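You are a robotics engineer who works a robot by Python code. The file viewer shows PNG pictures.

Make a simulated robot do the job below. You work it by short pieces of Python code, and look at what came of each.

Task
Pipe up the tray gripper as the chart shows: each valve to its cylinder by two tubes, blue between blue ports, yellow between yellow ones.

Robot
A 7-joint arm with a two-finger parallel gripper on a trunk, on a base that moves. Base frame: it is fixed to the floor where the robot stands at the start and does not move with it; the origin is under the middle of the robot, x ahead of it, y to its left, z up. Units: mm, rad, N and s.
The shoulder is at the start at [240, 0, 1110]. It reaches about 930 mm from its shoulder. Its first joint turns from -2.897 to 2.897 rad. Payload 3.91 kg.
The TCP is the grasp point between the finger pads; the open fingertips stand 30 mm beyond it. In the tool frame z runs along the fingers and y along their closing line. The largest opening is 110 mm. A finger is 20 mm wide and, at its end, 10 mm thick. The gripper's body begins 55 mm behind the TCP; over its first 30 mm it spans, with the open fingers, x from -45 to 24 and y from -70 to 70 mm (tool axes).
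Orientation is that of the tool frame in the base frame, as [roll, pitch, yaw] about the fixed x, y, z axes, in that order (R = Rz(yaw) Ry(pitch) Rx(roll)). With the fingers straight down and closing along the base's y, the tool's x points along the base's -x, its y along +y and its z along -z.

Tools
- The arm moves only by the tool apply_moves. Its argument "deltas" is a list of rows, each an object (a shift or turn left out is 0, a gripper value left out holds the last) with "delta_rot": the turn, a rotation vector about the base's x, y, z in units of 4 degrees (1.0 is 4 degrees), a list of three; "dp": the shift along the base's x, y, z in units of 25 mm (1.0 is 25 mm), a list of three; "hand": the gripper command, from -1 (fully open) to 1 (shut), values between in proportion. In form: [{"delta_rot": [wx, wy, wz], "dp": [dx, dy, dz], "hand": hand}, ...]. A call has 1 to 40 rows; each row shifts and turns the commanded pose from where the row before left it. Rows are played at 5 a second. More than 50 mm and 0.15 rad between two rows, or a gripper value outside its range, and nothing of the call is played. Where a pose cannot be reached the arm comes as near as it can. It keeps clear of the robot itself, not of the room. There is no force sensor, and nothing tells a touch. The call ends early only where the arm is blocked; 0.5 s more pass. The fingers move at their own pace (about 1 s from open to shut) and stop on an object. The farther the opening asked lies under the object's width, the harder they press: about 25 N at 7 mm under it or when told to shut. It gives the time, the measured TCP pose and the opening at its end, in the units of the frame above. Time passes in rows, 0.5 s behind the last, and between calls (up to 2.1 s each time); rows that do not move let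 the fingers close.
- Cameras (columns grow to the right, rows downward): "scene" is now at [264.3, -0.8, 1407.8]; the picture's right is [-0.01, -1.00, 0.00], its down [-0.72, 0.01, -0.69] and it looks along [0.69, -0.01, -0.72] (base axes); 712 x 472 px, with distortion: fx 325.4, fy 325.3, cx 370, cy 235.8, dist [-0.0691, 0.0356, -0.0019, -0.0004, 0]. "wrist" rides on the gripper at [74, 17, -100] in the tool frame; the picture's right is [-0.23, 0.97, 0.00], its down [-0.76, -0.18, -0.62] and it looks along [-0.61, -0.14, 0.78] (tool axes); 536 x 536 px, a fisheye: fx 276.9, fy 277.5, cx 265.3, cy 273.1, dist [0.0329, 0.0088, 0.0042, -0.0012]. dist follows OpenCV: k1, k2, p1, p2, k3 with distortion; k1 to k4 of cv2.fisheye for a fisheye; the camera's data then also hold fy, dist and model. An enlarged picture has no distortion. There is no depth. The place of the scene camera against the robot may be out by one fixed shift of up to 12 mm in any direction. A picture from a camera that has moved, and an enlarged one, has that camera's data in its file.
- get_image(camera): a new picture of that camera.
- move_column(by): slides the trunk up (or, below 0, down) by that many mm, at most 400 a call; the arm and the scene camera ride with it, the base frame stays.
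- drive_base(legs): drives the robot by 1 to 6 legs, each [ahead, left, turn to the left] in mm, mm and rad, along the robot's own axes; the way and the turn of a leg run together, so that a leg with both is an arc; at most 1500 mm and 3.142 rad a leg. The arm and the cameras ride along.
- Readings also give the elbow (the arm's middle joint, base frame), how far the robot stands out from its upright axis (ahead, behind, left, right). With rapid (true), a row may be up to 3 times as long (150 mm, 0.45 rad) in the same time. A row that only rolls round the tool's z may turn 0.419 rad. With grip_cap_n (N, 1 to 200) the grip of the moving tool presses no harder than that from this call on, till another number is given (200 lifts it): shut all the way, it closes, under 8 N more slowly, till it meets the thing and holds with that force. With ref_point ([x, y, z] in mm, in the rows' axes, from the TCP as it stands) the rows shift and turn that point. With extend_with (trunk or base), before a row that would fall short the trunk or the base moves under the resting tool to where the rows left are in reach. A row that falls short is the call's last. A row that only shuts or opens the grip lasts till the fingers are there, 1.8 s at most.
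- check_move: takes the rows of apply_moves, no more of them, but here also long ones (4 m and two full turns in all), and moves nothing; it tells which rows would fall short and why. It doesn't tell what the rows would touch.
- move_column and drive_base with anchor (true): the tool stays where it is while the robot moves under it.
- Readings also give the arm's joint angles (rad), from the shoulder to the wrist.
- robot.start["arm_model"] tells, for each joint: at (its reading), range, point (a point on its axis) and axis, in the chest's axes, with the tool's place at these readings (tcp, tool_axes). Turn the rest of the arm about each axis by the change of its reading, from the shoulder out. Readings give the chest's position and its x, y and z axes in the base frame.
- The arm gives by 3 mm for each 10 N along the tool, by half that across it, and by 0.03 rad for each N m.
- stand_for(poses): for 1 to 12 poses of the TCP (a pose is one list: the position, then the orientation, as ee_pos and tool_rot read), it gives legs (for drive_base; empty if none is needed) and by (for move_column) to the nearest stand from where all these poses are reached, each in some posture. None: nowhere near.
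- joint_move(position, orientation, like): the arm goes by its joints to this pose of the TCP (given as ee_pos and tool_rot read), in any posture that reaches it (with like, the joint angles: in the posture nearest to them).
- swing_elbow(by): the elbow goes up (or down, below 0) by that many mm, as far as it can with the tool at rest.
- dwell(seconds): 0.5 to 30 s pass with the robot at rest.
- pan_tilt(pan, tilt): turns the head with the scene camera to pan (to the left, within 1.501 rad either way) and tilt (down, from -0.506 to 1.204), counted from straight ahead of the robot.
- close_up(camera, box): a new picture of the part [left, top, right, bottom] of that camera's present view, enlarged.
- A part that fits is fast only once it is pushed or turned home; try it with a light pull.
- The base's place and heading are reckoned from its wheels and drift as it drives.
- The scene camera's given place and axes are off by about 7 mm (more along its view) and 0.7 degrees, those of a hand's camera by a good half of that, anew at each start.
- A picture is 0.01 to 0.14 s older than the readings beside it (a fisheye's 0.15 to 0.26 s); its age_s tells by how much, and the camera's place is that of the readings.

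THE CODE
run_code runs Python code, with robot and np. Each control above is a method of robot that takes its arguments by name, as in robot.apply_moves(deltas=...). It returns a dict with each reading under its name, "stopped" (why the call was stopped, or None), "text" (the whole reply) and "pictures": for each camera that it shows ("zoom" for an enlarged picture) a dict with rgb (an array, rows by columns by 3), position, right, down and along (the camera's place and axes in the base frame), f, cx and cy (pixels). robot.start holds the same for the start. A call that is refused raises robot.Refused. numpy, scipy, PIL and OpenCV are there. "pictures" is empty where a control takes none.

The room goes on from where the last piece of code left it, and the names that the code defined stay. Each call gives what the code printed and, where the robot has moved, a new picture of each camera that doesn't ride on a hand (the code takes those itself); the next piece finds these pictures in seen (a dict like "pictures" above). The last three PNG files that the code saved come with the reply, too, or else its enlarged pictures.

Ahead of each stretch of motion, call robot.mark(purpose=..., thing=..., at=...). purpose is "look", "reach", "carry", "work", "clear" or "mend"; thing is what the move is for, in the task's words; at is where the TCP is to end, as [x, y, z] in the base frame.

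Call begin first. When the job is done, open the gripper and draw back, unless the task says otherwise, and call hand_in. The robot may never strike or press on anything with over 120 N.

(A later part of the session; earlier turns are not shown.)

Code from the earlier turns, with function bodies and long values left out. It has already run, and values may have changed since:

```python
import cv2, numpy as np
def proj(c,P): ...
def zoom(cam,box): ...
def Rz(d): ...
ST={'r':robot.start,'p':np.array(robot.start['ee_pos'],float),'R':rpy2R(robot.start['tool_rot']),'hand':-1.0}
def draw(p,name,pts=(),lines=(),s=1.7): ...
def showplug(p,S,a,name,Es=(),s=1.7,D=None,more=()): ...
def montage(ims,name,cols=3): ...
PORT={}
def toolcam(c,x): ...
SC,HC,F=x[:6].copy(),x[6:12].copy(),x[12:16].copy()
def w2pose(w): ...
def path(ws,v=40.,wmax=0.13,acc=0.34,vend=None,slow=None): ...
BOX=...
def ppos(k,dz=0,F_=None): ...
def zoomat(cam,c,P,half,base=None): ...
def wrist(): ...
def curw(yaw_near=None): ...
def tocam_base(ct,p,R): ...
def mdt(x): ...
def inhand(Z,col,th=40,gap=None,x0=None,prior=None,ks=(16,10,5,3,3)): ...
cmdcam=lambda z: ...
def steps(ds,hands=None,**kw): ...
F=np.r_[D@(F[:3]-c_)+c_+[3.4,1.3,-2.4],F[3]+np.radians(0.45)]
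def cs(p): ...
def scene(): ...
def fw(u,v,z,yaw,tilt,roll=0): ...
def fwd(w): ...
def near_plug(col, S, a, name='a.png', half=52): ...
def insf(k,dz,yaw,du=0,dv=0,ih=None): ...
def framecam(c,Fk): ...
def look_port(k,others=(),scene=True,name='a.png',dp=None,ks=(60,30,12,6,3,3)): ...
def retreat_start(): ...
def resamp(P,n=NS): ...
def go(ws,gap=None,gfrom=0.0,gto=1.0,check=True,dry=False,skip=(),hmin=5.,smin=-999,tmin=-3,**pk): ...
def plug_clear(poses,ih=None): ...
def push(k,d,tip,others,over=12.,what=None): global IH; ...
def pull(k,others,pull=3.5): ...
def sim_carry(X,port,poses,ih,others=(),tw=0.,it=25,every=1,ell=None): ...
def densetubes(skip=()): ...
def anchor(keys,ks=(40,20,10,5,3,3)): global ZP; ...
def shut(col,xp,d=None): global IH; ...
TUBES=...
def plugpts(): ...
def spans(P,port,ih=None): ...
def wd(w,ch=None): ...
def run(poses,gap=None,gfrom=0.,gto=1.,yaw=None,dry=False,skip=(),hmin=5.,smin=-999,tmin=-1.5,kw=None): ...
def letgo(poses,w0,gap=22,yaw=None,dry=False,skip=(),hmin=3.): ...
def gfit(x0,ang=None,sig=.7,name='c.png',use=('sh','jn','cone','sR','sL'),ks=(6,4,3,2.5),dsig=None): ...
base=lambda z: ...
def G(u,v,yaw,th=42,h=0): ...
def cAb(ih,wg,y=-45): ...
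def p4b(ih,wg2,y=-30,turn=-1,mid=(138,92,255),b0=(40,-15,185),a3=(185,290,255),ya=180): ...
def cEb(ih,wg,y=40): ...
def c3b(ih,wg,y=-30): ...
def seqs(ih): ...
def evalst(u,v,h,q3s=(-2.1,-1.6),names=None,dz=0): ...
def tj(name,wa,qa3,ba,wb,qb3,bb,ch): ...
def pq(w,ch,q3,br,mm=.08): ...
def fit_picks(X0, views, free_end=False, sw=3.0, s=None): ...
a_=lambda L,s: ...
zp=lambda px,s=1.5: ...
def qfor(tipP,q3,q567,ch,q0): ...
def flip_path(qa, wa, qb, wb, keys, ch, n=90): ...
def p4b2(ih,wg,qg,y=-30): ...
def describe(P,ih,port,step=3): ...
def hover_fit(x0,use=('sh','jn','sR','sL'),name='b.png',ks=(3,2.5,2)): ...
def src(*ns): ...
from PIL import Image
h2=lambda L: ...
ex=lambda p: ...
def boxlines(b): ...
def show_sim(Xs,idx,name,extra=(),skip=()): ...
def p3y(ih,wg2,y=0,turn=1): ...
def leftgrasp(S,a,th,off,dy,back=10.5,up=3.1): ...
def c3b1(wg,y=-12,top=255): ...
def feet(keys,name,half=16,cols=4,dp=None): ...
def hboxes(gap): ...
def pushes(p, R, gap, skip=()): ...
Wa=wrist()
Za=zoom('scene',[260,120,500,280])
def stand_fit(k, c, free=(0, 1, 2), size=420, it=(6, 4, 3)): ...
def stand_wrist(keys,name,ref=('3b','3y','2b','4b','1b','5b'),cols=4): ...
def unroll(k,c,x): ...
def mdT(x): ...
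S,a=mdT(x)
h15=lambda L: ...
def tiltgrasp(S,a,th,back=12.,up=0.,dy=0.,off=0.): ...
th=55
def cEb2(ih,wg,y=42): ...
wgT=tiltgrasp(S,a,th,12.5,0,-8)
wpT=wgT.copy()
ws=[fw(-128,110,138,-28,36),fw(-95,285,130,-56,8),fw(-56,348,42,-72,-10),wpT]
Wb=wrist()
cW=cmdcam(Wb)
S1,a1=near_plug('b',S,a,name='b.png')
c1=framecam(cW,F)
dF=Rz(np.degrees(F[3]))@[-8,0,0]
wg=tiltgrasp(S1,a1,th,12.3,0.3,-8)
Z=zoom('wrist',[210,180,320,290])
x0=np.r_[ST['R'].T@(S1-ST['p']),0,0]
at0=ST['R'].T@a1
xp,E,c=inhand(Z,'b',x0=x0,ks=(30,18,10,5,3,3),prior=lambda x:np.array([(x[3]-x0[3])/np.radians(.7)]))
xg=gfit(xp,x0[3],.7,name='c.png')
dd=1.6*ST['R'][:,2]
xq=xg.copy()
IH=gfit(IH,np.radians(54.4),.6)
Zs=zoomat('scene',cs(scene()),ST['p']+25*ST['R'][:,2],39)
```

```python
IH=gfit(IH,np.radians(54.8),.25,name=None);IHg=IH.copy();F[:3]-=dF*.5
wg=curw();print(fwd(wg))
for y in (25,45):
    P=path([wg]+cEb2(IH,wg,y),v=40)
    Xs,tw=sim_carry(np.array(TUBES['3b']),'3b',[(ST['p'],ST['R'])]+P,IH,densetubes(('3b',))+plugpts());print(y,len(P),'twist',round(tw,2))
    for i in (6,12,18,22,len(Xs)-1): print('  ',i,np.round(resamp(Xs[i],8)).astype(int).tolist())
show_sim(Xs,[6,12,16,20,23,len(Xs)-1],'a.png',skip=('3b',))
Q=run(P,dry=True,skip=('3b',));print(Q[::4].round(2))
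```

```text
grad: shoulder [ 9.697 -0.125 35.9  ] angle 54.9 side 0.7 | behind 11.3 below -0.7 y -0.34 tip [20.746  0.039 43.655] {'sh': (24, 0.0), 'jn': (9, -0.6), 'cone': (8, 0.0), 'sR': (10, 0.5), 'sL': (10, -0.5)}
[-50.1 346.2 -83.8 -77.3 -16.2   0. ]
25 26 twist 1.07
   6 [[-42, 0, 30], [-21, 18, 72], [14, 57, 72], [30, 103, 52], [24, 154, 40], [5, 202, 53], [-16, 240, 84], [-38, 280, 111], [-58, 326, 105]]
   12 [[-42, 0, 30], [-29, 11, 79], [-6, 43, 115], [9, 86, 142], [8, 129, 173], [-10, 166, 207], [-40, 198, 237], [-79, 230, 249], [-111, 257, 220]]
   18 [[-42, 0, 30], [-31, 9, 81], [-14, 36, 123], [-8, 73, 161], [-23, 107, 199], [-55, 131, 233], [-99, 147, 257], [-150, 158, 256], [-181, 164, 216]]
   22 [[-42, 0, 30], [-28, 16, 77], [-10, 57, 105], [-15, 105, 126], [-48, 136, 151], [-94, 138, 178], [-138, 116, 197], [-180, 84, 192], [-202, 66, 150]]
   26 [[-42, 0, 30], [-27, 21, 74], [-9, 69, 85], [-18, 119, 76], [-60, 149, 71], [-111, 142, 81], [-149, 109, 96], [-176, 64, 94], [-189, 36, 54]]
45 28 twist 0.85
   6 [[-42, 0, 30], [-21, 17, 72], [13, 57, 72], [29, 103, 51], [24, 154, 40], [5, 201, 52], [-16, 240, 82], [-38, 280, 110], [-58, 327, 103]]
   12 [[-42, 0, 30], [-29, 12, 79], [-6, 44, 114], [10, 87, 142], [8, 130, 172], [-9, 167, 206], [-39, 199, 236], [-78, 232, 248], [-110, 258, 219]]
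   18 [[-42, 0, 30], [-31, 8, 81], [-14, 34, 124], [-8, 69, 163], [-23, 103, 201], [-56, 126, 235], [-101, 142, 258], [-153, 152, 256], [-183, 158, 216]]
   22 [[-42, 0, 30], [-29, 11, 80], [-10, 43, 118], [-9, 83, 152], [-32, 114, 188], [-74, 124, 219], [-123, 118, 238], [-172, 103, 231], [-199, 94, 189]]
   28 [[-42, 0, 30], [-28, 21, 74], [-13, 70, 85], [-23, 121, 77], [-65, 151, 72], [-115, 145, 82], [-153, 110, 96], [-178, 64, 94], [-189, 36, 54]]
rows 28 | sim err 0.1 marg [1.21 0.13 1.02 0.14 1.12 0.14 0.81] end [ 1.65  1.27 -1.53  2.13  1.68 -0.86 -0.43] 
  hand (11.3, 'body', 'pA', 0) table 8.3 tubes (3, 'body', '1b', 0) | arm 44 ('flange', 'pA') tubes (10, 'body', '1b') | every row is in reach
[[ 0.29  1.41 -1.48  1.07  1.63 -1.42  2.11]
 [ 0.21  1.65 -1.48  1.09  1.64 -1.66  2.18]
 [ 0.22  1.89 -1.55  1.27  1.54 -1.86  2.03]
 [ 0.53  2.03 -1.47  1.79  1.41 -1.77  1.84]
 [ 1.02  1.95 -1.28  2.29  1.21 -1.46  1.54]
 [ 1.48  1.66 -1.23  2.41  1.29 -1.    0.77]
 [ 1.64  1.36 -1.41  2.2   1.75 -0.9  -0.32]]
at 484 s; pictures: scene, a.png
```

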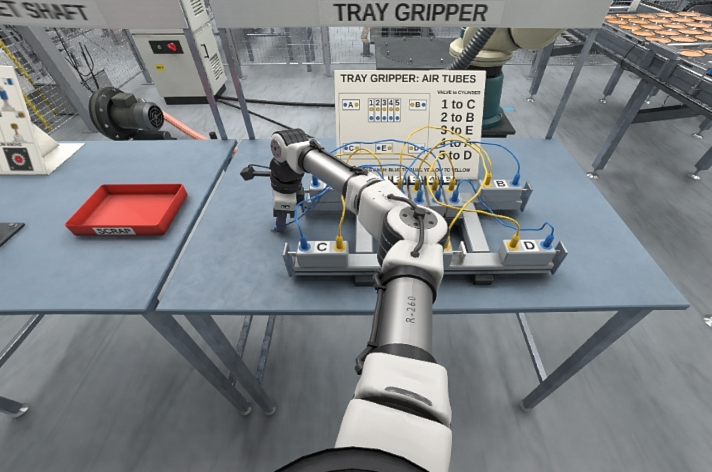

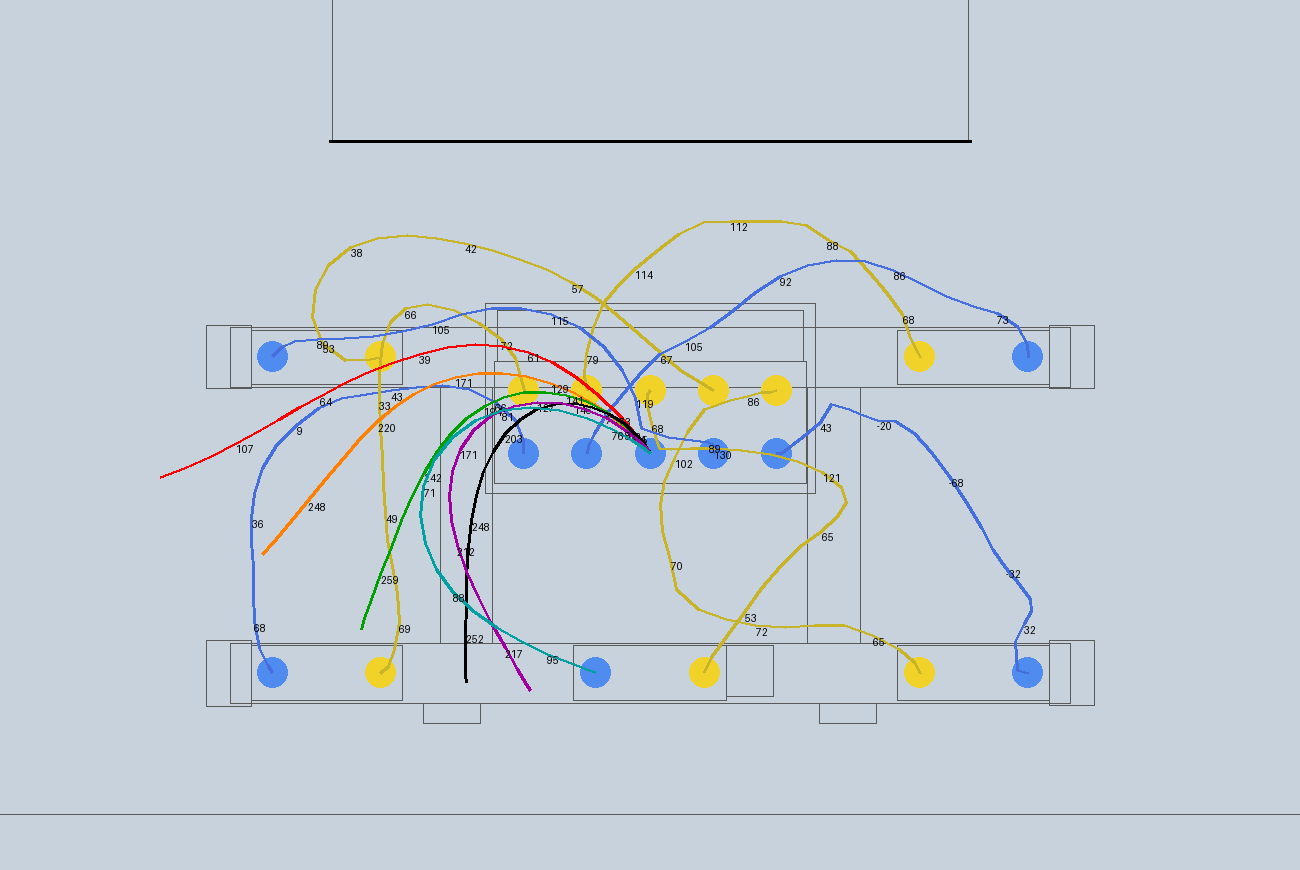

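```python
y=38;u,v,z,y0,t0=fwd(wg)[:5]
ws=[fw(u-2,v+10,-38,y0,t0+2),fw(-62,336,105,y0+8,8),fw(-122,245,195,-35,38),fw(-190,128,180,10,52),insf('Eb',88,y,-12,14),insf('Eb',44,y,-2,2),insf('Eb',26,y)]
Q,P=go(ws,dry=True,v=40,slow=(0,.8,.5),skip=('3b',));print(spans(P,'3b'),plug_clear(P))
robot.mark(purpose='carry',thing='blue tube from valve 3 to cylinder E',at=[float(v_) for v_ in P[-1][0]])
r=go(ws,v=40,slow=(0,.8,.5),skip=('3b',))
oth=('Cy','Ey','1b','2b')
IH=hover_fit(IHg);ST['off']=np.zeros(3);d,tip,Zh=look_port('Eb',oth,scene=True)
Image.fromarray(wrist()['rgb']).resize((1072,1072),Image.LANCZOS).save('c.png')
```

```text
rows 27 | sim err 0.1 marg [1.19 0.14 0.96 0.14 1.22 0.15 0.82] end [ 1.67  1.39 -1.6   2.21  1.56 -0.7  -0.2 ] 
  hand (11.3, 'body', 'pA', 0) table 8.3 tubes (4, 'body', '1b', 0) | arm 44 ('flange', 'pA') tubes (11, 'body', '1b') | every row is in reach
[346, 346, 342, 337, 335, 335, 336, 334, 332, 329, 325, 319, 311, 302, 294, 286, 278, 270, 261, 250, 236, 220, 200, 180, 164, 156, 153] (np.float64(12.0), 'E', 26)
rows 27 | sim err 0.1 marg [1.19 0.14 0.96 0.14 1.22 0.15 0.82] end [ 1.67  1.39 -1.6   2.21  1.56 -0.7  -0.2 ] 
  hand (11.3, 'body', 'pA', 0) table 8.3 tubes (4, 'body', '1b', 0) | arm 44 ('flange', 'pA') tubes (11, 'body', '1b') | every row is in reach
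t 489.7 pos [692.8, -35.0, 994.1] rot [-3.121, 0.956, -2.348] gap 12.8 q [1.674, 1.311, -1.56, 2.21, 1.518, -0.787, -0.199] elbow [263.6, -333.3, 1060.2] chest [123.8, -0.6, 1153.6] stopped None
   err [ 1.253 -0.054 -0.561] [-0.098  0.122 -0.102]
grad: shoulder [ 9.938 -0.236 35.913] angle 55.0 side 0.4 | behind 11.5 below -0.9 y -0.35 tip [20.993 -0.148 43.661] {'sh': (24, 0.0), 'jn': (18, 0.1), 'sR': (10, 0.1), 'sL': (10, -0.1)}
pnp [ 3.299 -2.925 -3.519 -0.01  -0.008 -0.007] [('Eb', 67, 0.3), ('Cy', 82, 0.38), ('Ey', 69, 0.29), ('1b', 24, 0.57), ('2b', 28, 1.36)]
shoulder - port [-3.825 -0.36  24.469] tip [-3.639 -0.426 10.976] | tool - commanded [-4.272  0.002 -1.501]
at 490 s; pictures: scene, b.png, a.png, c.png
```

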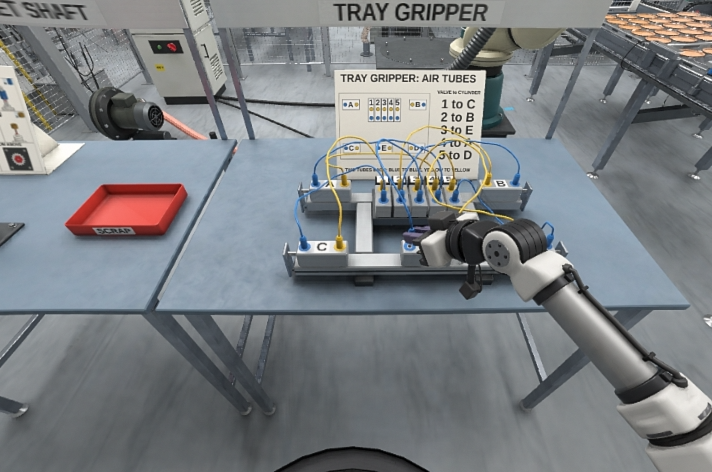

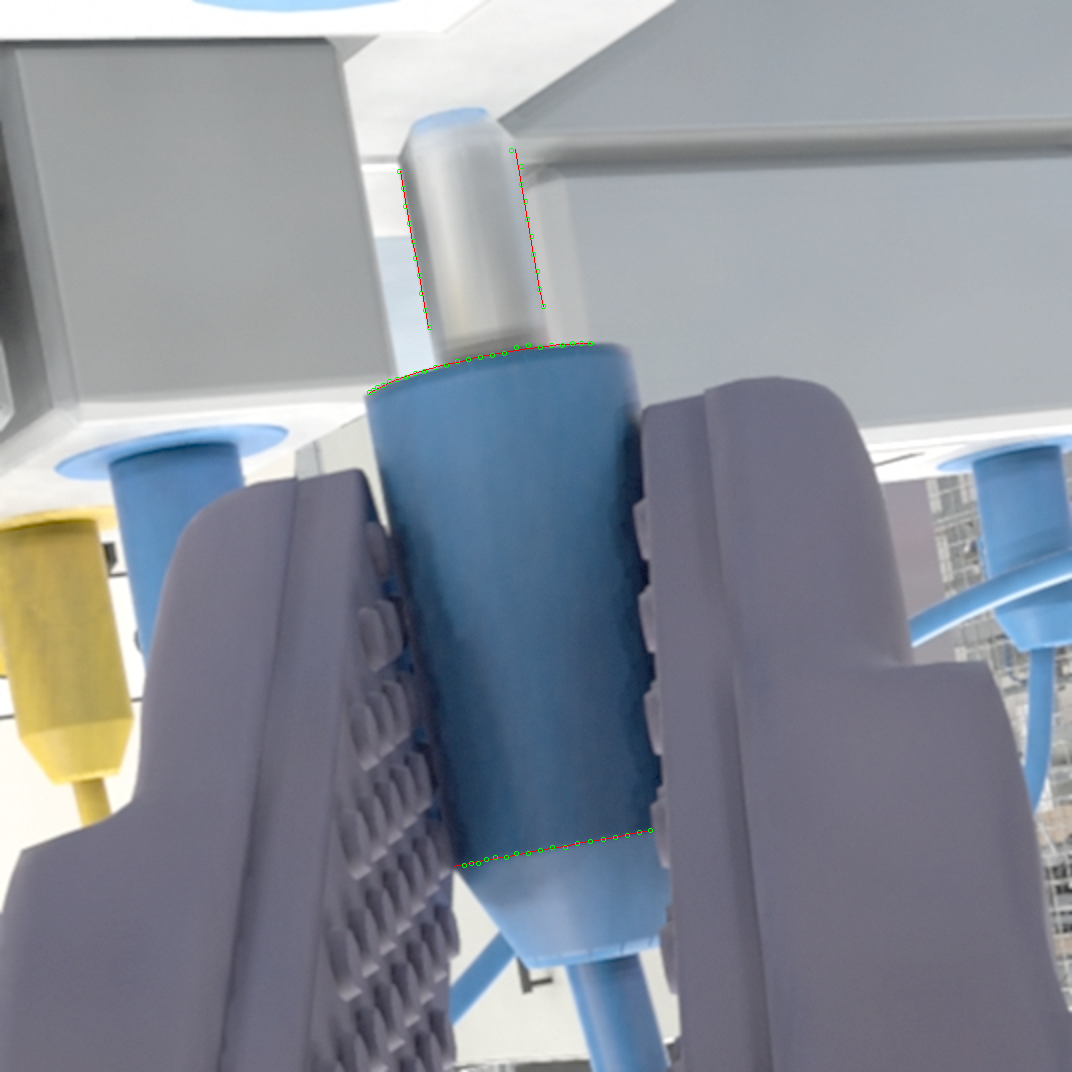

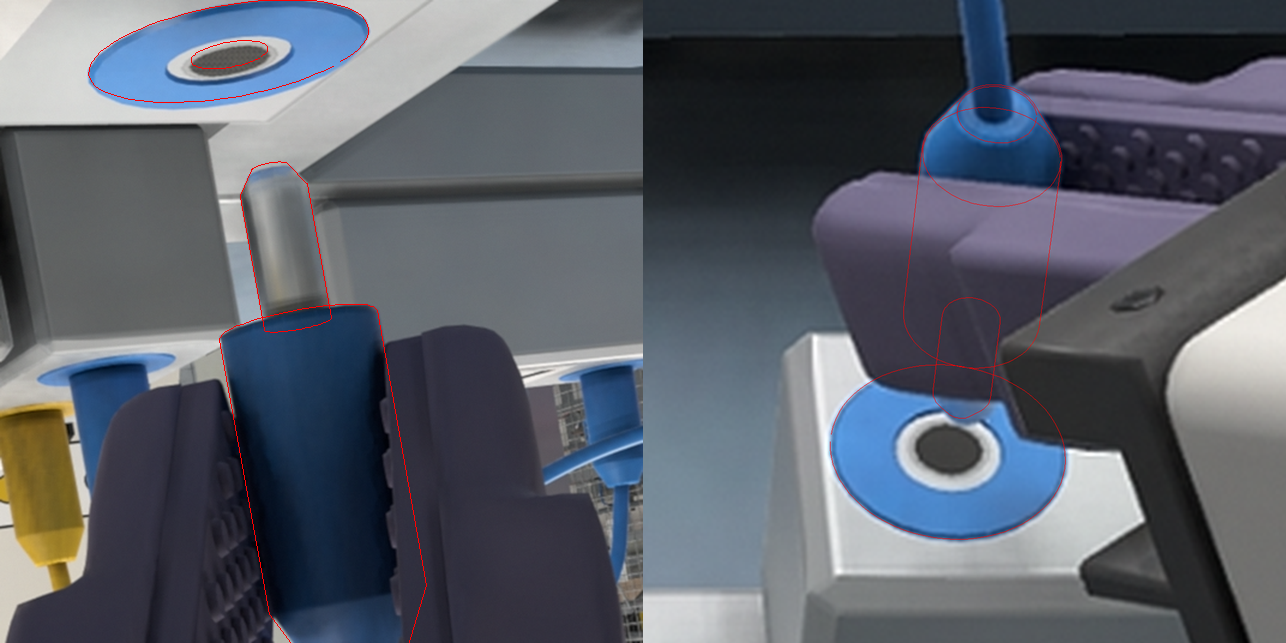

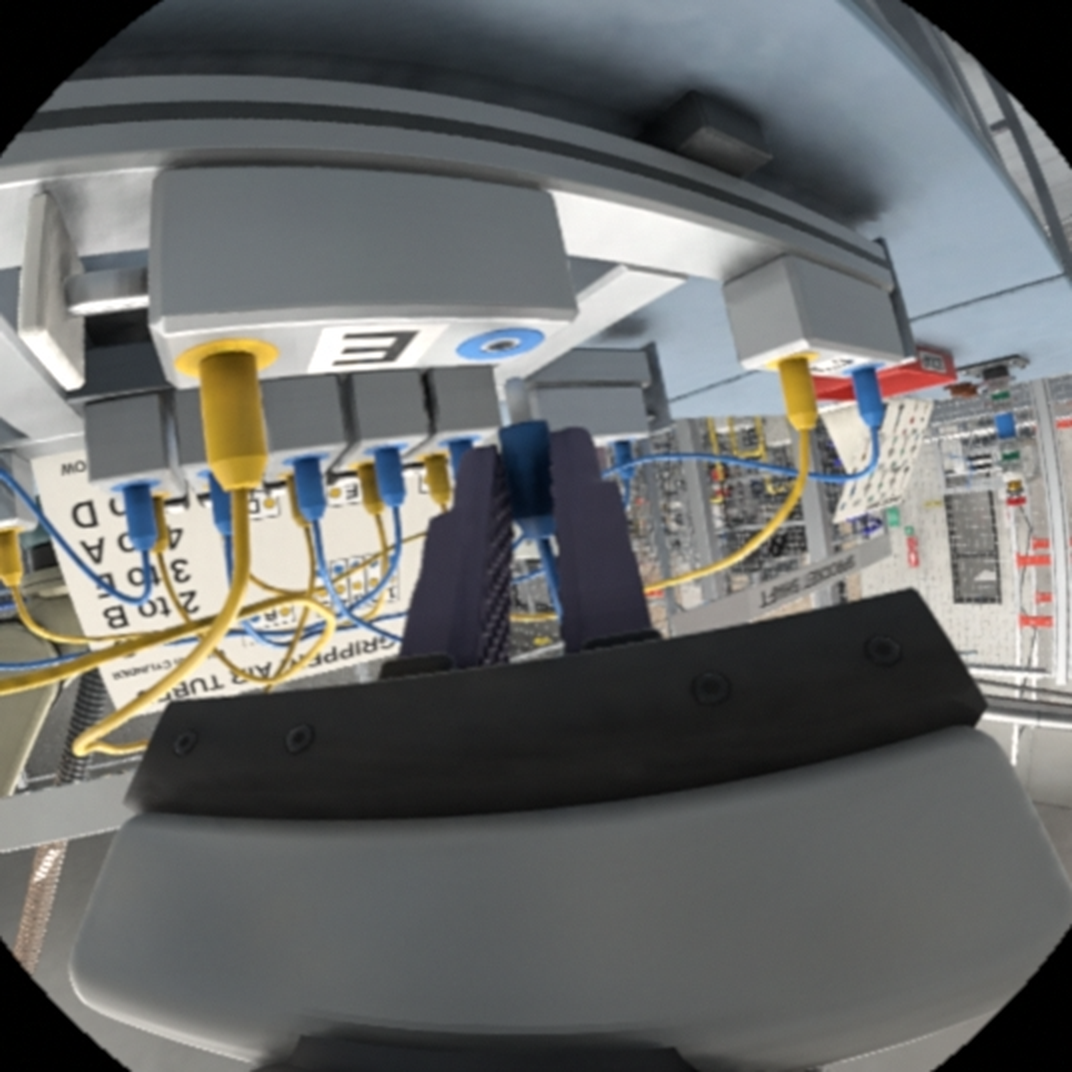

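```python
oth=('Ey','Cy')
d,tip,Zh=look_port('Eb',oth,scene=False)
robot.mark(purpose='carry',thing='blue tube from valve 3 to cylinder E',at=[float(v_) for v_ in ST['p']-tip+[0,0,3]])
r=steps([[-tip[0]*.7,-tip[1]*.7,-3.5],[-tip[0]*.3,-tip[1]*.3,-(tip[2]-3.5)+3.5]])
ST['off']=ST['lastoff'].copy();d,tip,Zh=look_port('Eb',oth,scene=True)
```

```text
pnp [ 3.137  0.123 -2.406  0.012 -0.012  0.006] [('Eb', 111, 0.42), ('Ey', 84, 0.22), ('Cy', 81, 0.34)]
shoulder - port [-3.347 -0.291 24.355] tip [-3.5   -0.391 10.863] | tool - commanded [-3.056  0.124 -1.14 ]
t 490.7 pos [694.6, -34.3, 987.0] rot [-3.121, 0.956, -2.348] gap 12.8 q [1.67, 1.3, -1.573, 2.199, 1.508, -0.78, -0.206] elbow [265.6, -335.9, 1053.7] chest [123.8, -0.7, 1153.6] stopped None
   err [-0.446  0.255 -0.299] [-0.098  0.122 -0.102]
pnp [ 1.148  2.077 -1.027  0.012 -0.012  0.006] [('Eb', 103, 0.4), ('Ey', 83, 0.27), ('Cy', 82, 0.33)]
shoulder - port [-0.485 -0.889 17.442] tip [-0.646 -0.987  3.95 ] | tool - commanded [-3.682 -0.864 -0.682]
at 491 s; pictures: scene, a.png
```

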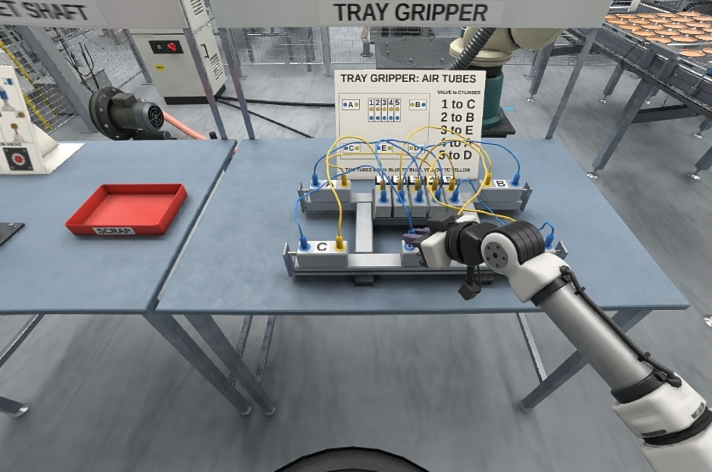

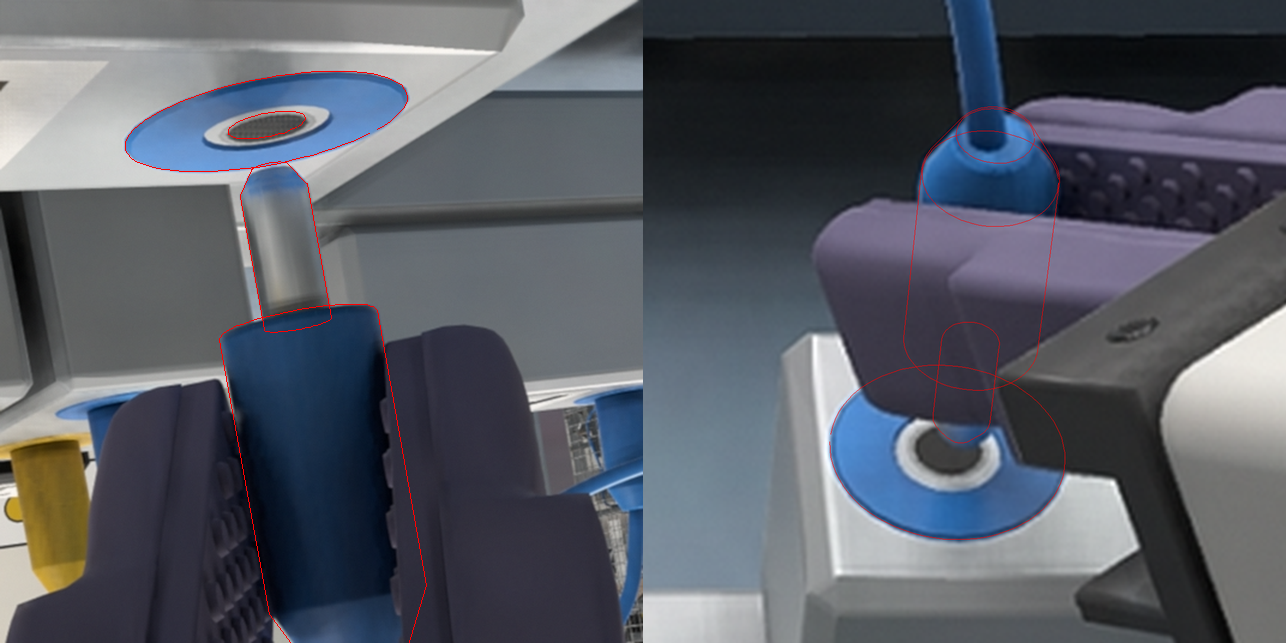

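```python
hh=push('Eb',d,tip,oth,over=11.5,what='blue tube from valve 3 into cylinder E',skip=('3b',))
print(hh)
if abs(hh)<0.9: print(pull('Eb',oth))
feet(['Eb','Ey','Cy','Cb','Ab','2y','1y','By'],'c.png')
```

```text
tilt fix 0.8 hand (29.1, 'finger', 'plug Ey', 3) (34, 'finger', '3y', 2)
t 492.4 pos [694.4, -34.7, 969.7] rot [-3.103, 0.998, -2.336] gap 12.8 q [1.695, 1.253, -1.628, 2.192, 1.477, -0.724, -0.257] elbow [258.8, -329.4, 1039.3] chest [121.7, -0.9, 1154.8] stopped None
   err [-0.79  -0.826 11.67 ] [ 0.813 -1.283 -0.27 ]
pnp [ 1.2   -1.917 -0.332 -0.01  -0.01   0.007] [('Eb', 55, 0.26), ('Ey', 81, 0.35), ('Cy', 81, 0.31)]
shoulder - port [ 0.213  0.313 -0.208] tip [  0.443   0.501 -13.699] | tool - commanded [-3.981 -0.923 10.088]
plug stands -0.28 over the port (e 0.45 n 130)
-0.28455427743699674
t 493.2 pos [695.9, -33.6, 970.0] rot [-3.121, 0.965, -2.344] gap 12.8 q [1.677, 1.274, -1.611, 2.192, 1.484, -0.757, -0.23] elbow [264.4, -332.9, 1047.1] chest [124.6, -1.1, 1153.4] stopped None
   err [ 0.71   0.274 -3.03 ] [-0.146  0.444  0.128]
pnp [ 1.306  1.527  0.521  0.013 -0.011  0.011] [('Eb', 52, 0.47), ('Ey', 81, 0.37), ('Cy', 81, 0.31)]
shoulder - port [ 0.303  0.359 -0.126] tip [  0.256   0.398 -13.62 ] | tool - commanded [-3.262 -0.61  -4.289]
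plug stands -0.19 over the port (e 0.52 n 127)
HOLDS | pull taken up 3.6 mm
True
at 493 s; pictures: scene, a.png, b.png, c.png
```

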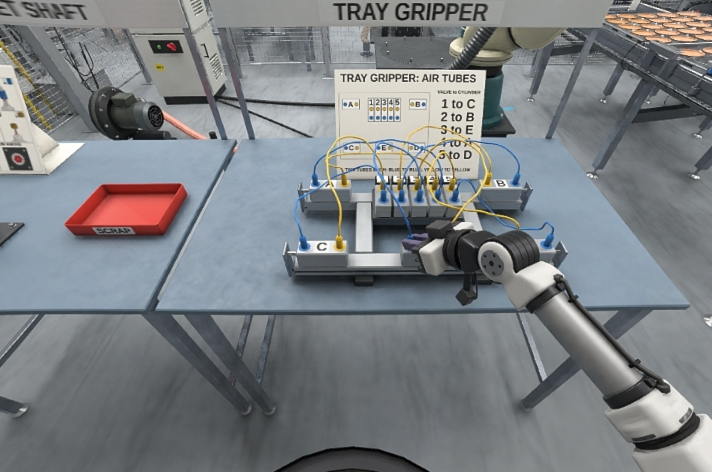

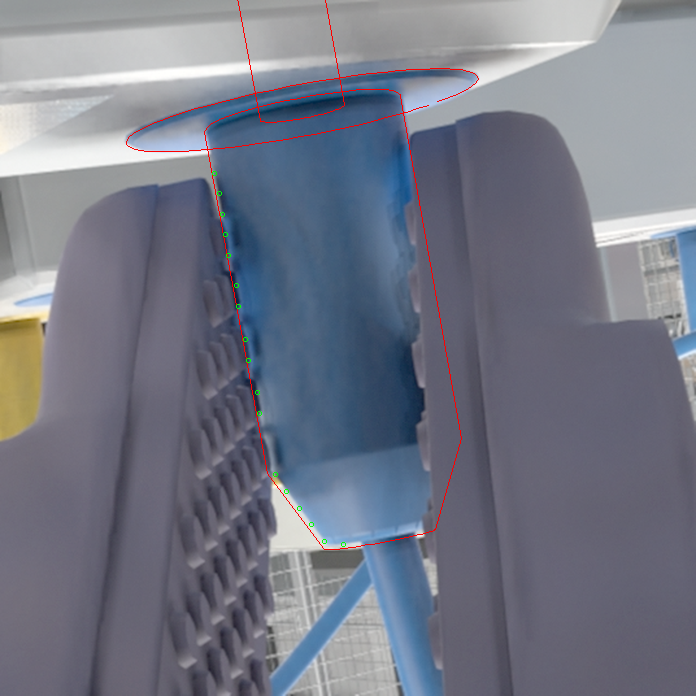

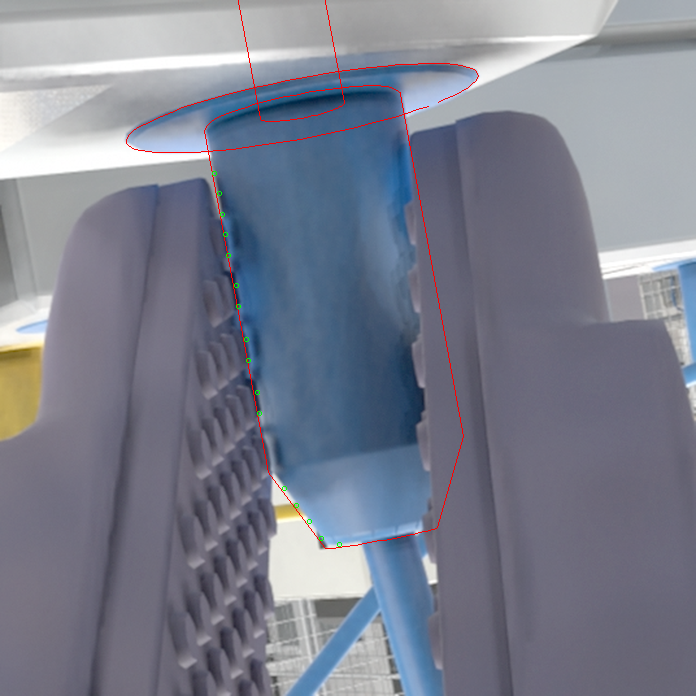

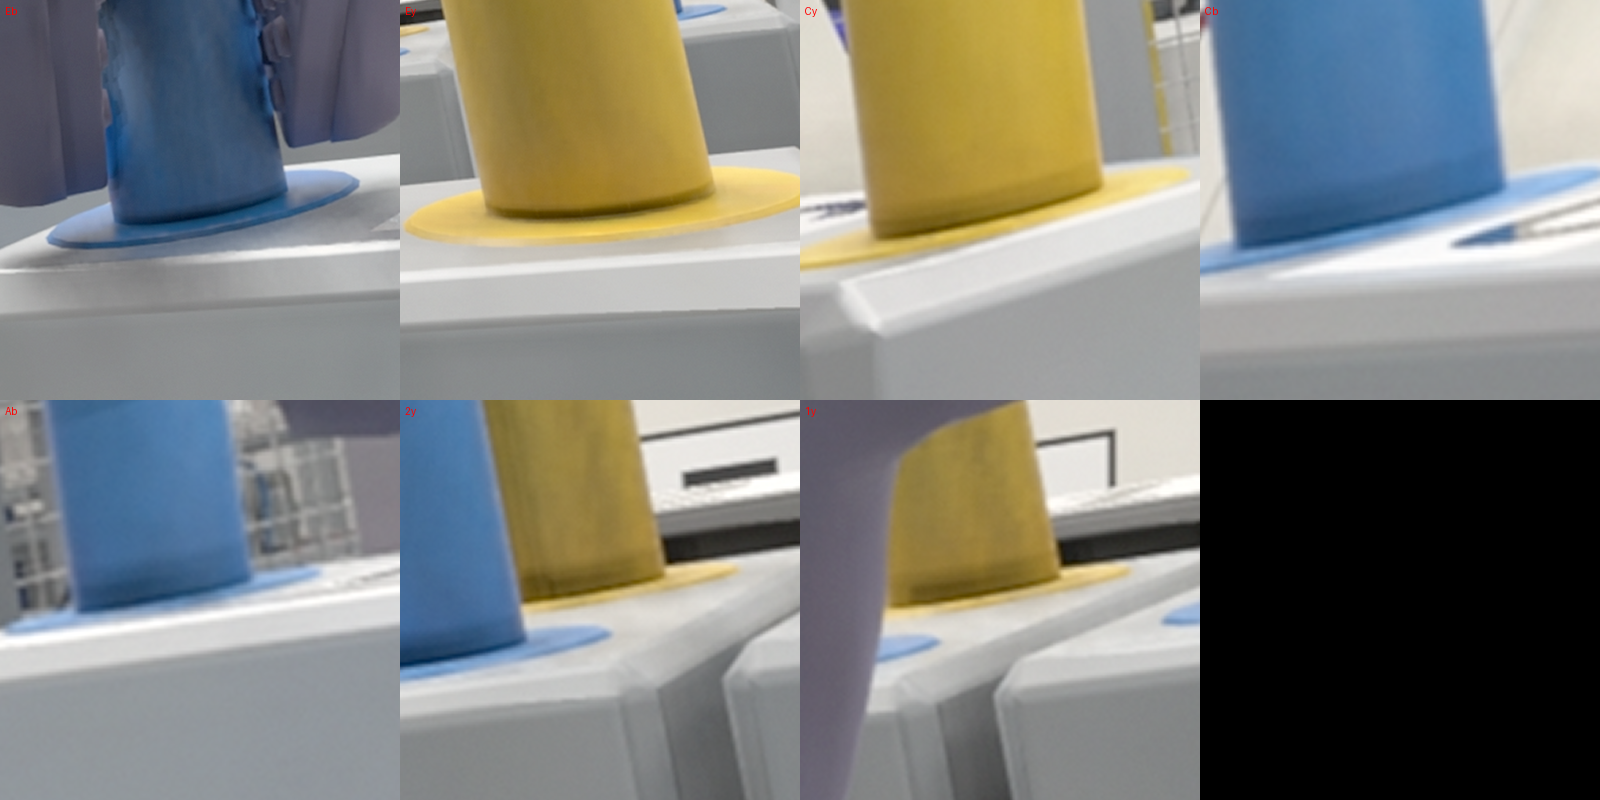

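```python
stand_wrist(['Ey','Cy','Cb','2b','3b','5b'],'c.png',ref=('Eb','Ey','Cy','Cb','2b','3b','5b'),cols=3)
w_,zt=retreat_start();print(fwd(w_))
A_=np.r_[PORT['3b'],30.];TUBES['3b']=Xs[-1].copy();TUBES['3b'][-1]=np.r_[PORT['Eb'],30.]
for end in[(-285,-70,105,15,50),(-300,-120,110,10,48),(-290,-100,100,0,50)]:
    wr=[w_,w_+np.r_[-26*zt+[0,0,8],0,0,0],fw(*end)];Pr=path(wr,v=34,slow=(1,0,.45));print(end,wd(wr[-1]));Q=letgo(Pr,w_,26,dry=True,skip=('3b',))
```

```text
Ey height -0.18 side 2.48 lean 0.6 [19.6 -3.4]
Cy height 0.46 side 4.42 lean -2.8 [11.5 -0.7]
Cb height 1.05 side -0.23 lean 7.7 [ 6.8 -6.2]
2b height 0.09 side -1.74 lean 2.2 [-2.8  1. ]
3b height 0.62 side 0.04 lean 1.8 [ 6.8 -2.1]
5b height -0.00 side -0.00 lean 1.2 [2.2 1.2]
[-184.3   37.5   12.5   38.    55.7   -0.9]
(-285, -70, 105, 15, 50) 319
rows 11 | sim err 0.1 marg [0.81 0.68 0.96 0.14 1.24 1.12 2.73] end [ 2.05  1.48 -1.39  2.42  1.53 -0.89  0.15] 
  hand (4.4, 'tip', 'plug Eb', 0) (26.0, 'tip', 'plug Eb', 0) table 97.6 tubes (26, 'finger', '3y', 0) (24, 'tip', '3b', 0) | arm 89 ('flange', 'E') tubes (31, 'finger', '3y') | every row is in reach
(-300, -120, 110, 10, 48) 339
rows 13 | sim err 0.1 marg [0.75 0.66 0.96 0.2  1.19 1.09 2.71] end [ 2.12  1.51 -1.37  2.36  1.6  -0.92  0.1 ] 
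  hand (4.4, 'tip', 'plug Eb', 0) (21.6, 'tip', 'plug Eb', 0) table 97.4 tubes (26, 'finger', '3y', 0) (21, 'tip', '3b', 0) | arm 89 ('flange', 'E') tubes (31, 'finger', '3y') | every row is in reach
(-290, -100, 100, 0, 50) 299
rows 13 | sim err 0.1 marg [0.79 0.67 0.96 0.08 1.26 1.07 2.49] end [ 2.08  1.49 -1.41  2.49  1.26 -0.94  0.52] 
  hand (4.4, 'tip', 'plug Eb', 0) (24.0, 'tip', 'plug Eb', 0) table 97.6 tubes (26, 'finger', '3y', 0) (23, 'tip', '3b', 0) | arm 89 ('flange', 'E') tubes (31, 'finger', '3y') | every row is in reach
at 493 s; pictures: scene, c.png
```

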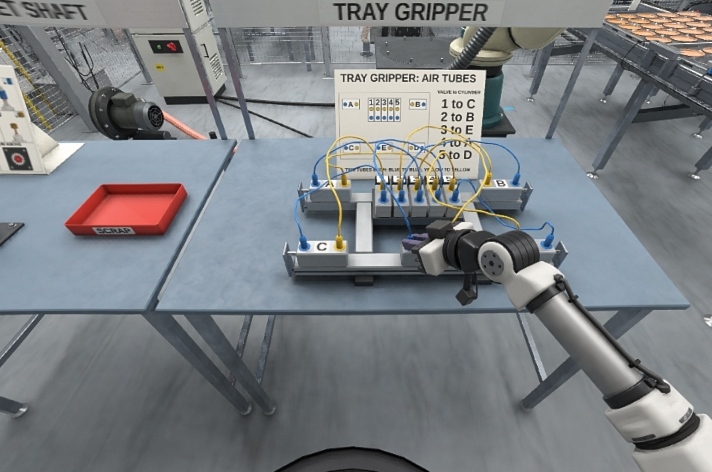

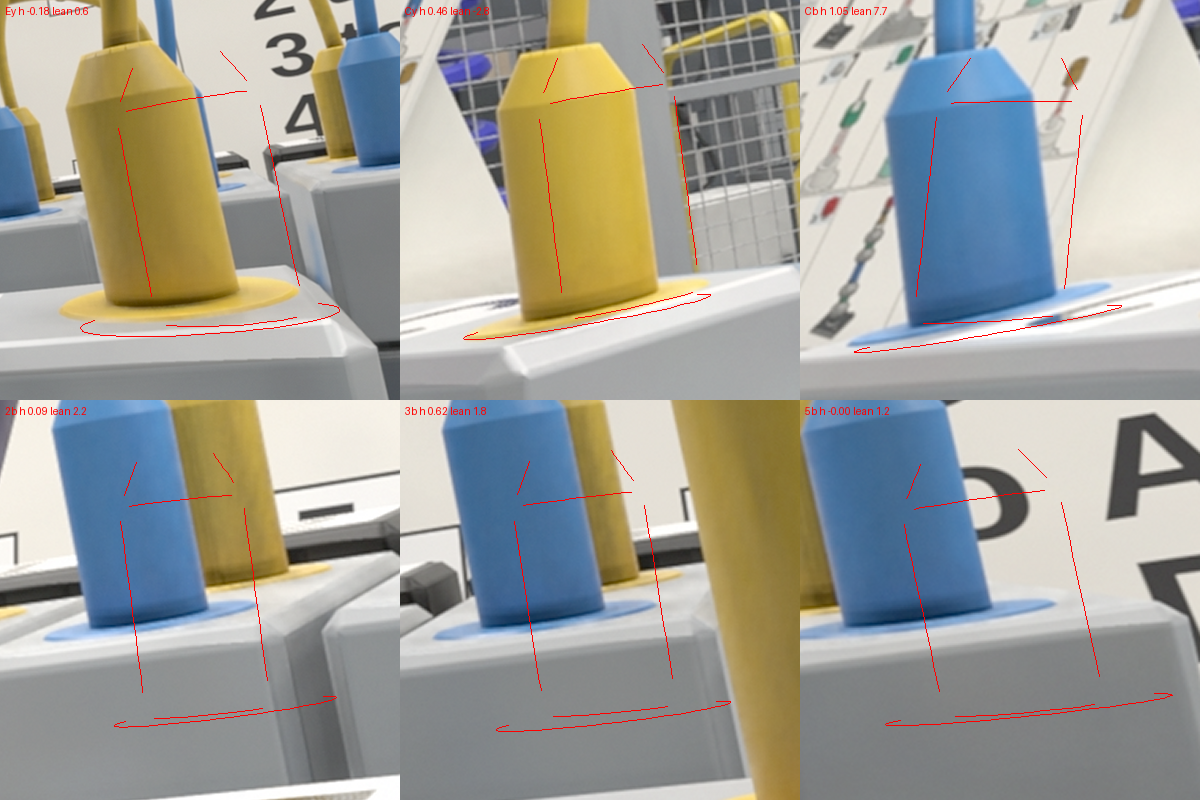

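```python
pt,Rt_=ST['tool'];basec=lambda z:tocam_base(toolcam(z,HC),pt,Rt_);cW=basec(wrist());ims=[];ims2=[]
for k in('Ey','Cy','Cb','2b','3b','5b'):
    h=max(45,1.25*277*23/np.linalg.norm(ppos(k)-cW['position']));Z=zoomat('wrist',cW,ppos(k,13),h);c=basec(Z);x,I=stand_fit(k,c,size=400,it=(10,6,4,3));ims.append(I);ims2.append(unroll(k,c,x).resize((260,520),Image.LANCZOS));print(k,'height %.2f side %.2f lean %.1f'%(x[0],x[1],np.degrees(x[2])),x[3:].round(1))
montage(ims,'a.png',3);montage(ims2,'b.png',6)
```

```text
Ey height 0.32 side -0.04 lean 0.0 [-0.  -0.5]
Cy height 0.16 side 0.01 lean 1.6 [-0.8 -0.5]
Cb height 0.11 side -0.06 lean 1.2 [ 0.1 -0.9]
2b height -0.94 side -0.11 lean 0.4 [-0.6 -4.5]
3b height -2.40 side -0.46 lean 0.3 [-1.2  3.6]
5b height -0.58 side -2.60 lean 0.1 [-14.   -2.9]
at 493 s; pictures: a.png, b.png
```

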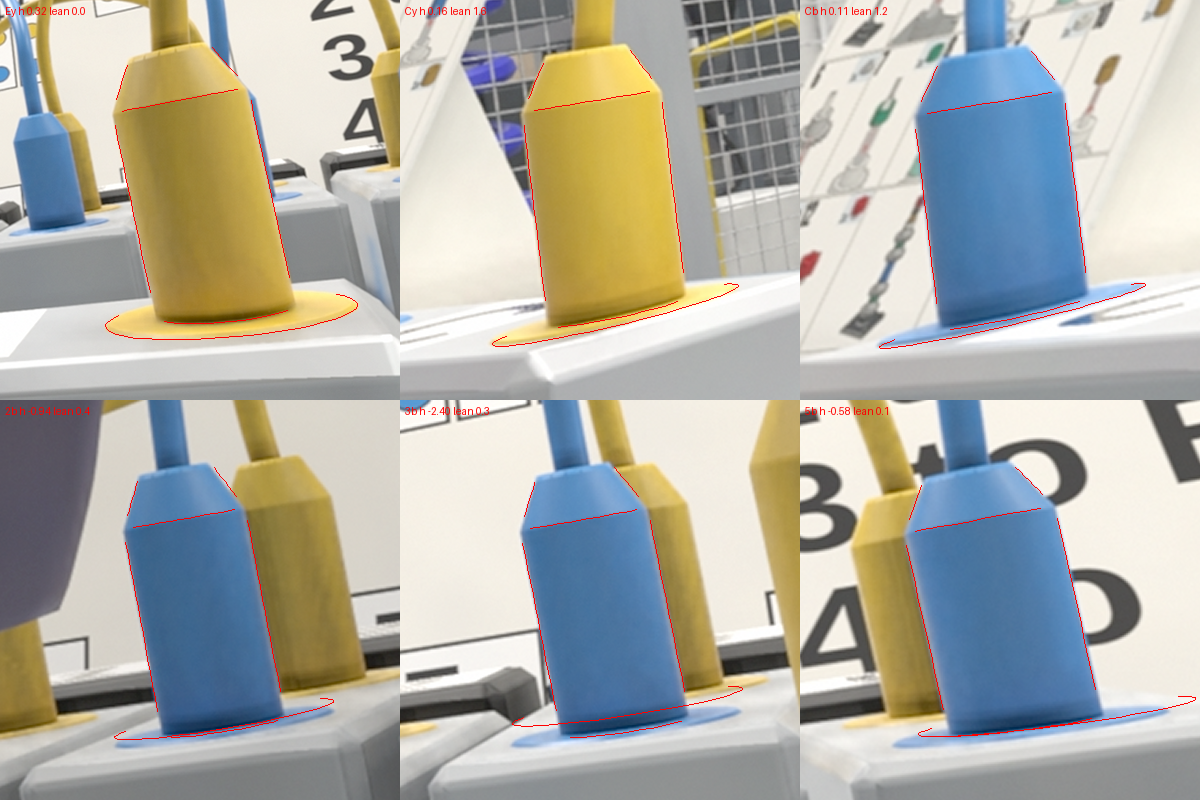

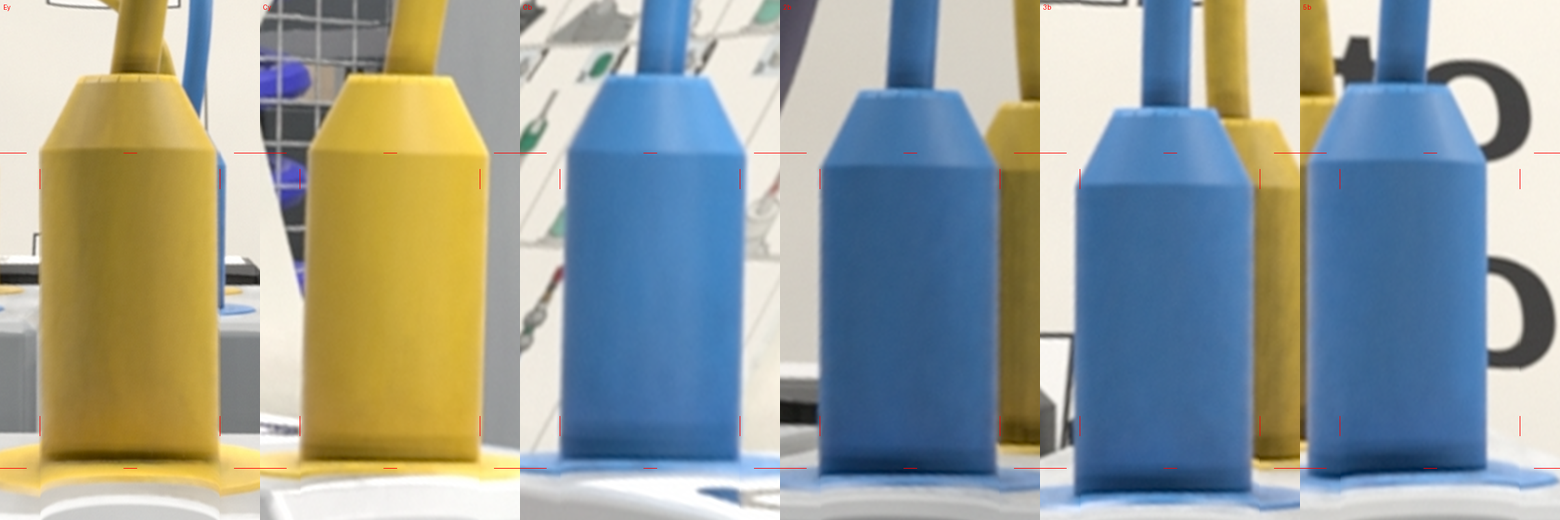

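```python
end=(-248,-14,105,18,52)
wr=[w_,w_+np.r_[-26*zt+[0,0,8],0,0,0],fw(*end)];Pr=path(wr,v=32,slow=(1,0,.45));print(wd(wr[-1]))
robot.mark(purpose='clear',thing='blue tube in cylinder E',at=[float(v_) for v_ in Pr[-1][0]])
r=letgo(Pr,w_,23,yaw=18,skip=('3b',))
Wa=wrist();Za=zoom('scene',[350,115,530,235]);off=anchor(['Eb','Ey','3b','2b','4b','5b'])
Image.fromarray(Wa['rgb']).resize((1072,1072),Image.LANCZOS).save('a.png');Image.fromarray(Za['rgb']).resize((1068,712),Image.LANCZOS).save('b.png')
```

```text
312
rows 11 | sim err 0.0 marg [0.98 0.69 0.96 0.12 1.28 1.13 2.68] end [ 1.88  1.47 -1.41  2.45  1.37 -0.88  0.33] 
  hand (2.9, 'tip', 'plug Eb', 0) (16.7, 'tip', 'plug Eb', 0) table 97.1 tubes (27, 'finger', '3y', 0) (17, 'tip', '3b', 0) | arm 88 ('flange', 'E') tubes (30, 'finger', '3y') | every row is in reach
Traceback (most recent call last):
  File "code357", line 4, in <module>
    r=letgo(Pr,w_,23,yaw=18,skip=('3b',))
  File "code201", line 27, in letgo
    assert min(H[0],H2[0])>=hmin and Tb>0 and c[0]>8
           ^^^^^^^^^^^^^^^^^^^^^^^^^^^^^^^^^^^^^^^^^
AssertionError
at 493 s; pictures: scene
```

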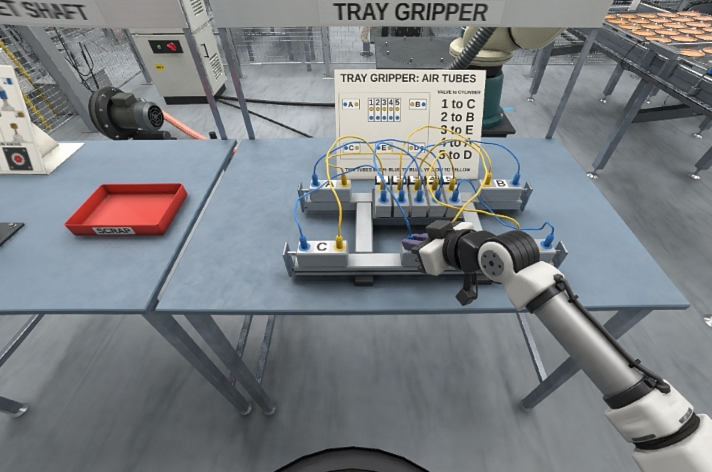

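```python
F[:2]-=ST['lastoff'][:2]
wr=[w_,w_+np.r_[-26*zt+[0,0,8],0,0,0],fw(*end)];Pr=path(wr,v=32,slow=(1,0,.45))
robot.mark(purpose='clear',thing='blue tube in cylinder E',at=[float(v_) for v_ in Pr[-1][0]])
r=letgo(Pr,w_,23,yaw=18,skip=('3b',),hmin=2)
Wa=wrist();Za=zoom('scene',[350,115,530,235]);off=anchor(['Eb','Ey','3b','2b','4b','5b'])
Image.fromarray(Wa['rgb']).resize((1072,1072),Image.LANCZOS).save('a.png');Image.fromarray(Za['rgb']).resize((1068,712),Image.LANCZOS).save('b.png')
```

```text
rows 10 | sim err 0.1 marg [0.99 0.69 0.96 0.13 1.28 1.13 2.67] end [ 1.87  1.47 -1.41  2.44  1.37 -0.87  0.33] 
  hand (3.9, 'tip', 'plug Eb', 1) (25.5, 'tip', 'plug Eb', 0) table 97.4 tubes (29, 'finger', '3y', 0) (24, 'tip', '3b', 0) | arm 91 ('flange', 'E') tubes (32, 'finger', '3y') | every row is in reach
t 495.8 pos [636.6, -82.2, 1064.6] rot [-3.141, 0.907, -2.713] gap 22.9 q [1.868, 1.464, -1.405, 2.438, 1.365, -0.887, 0.33] elbow [194.5, -349.9, 1118.1] chest [124.4, -0.8, 1153.2] stopped None
   err [-0.797  2.194  1.026]
pnp [ 3.493 -0.533 -1.644  0.007 -0.006 -0.001] [('Eb', 86, 0.15), ('Ey', 86, 0.14), ('3b', 86, 0.27), ('2b', 84, 0.24), ('4b', 72, 0.22), ('5b', 84, 0.3)]
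tips - commanded [-2.512  2.183 -1.072] turn [-0.18   0.423 -0.277]
at 496 s; pictures: scene, a.png, b.png
```

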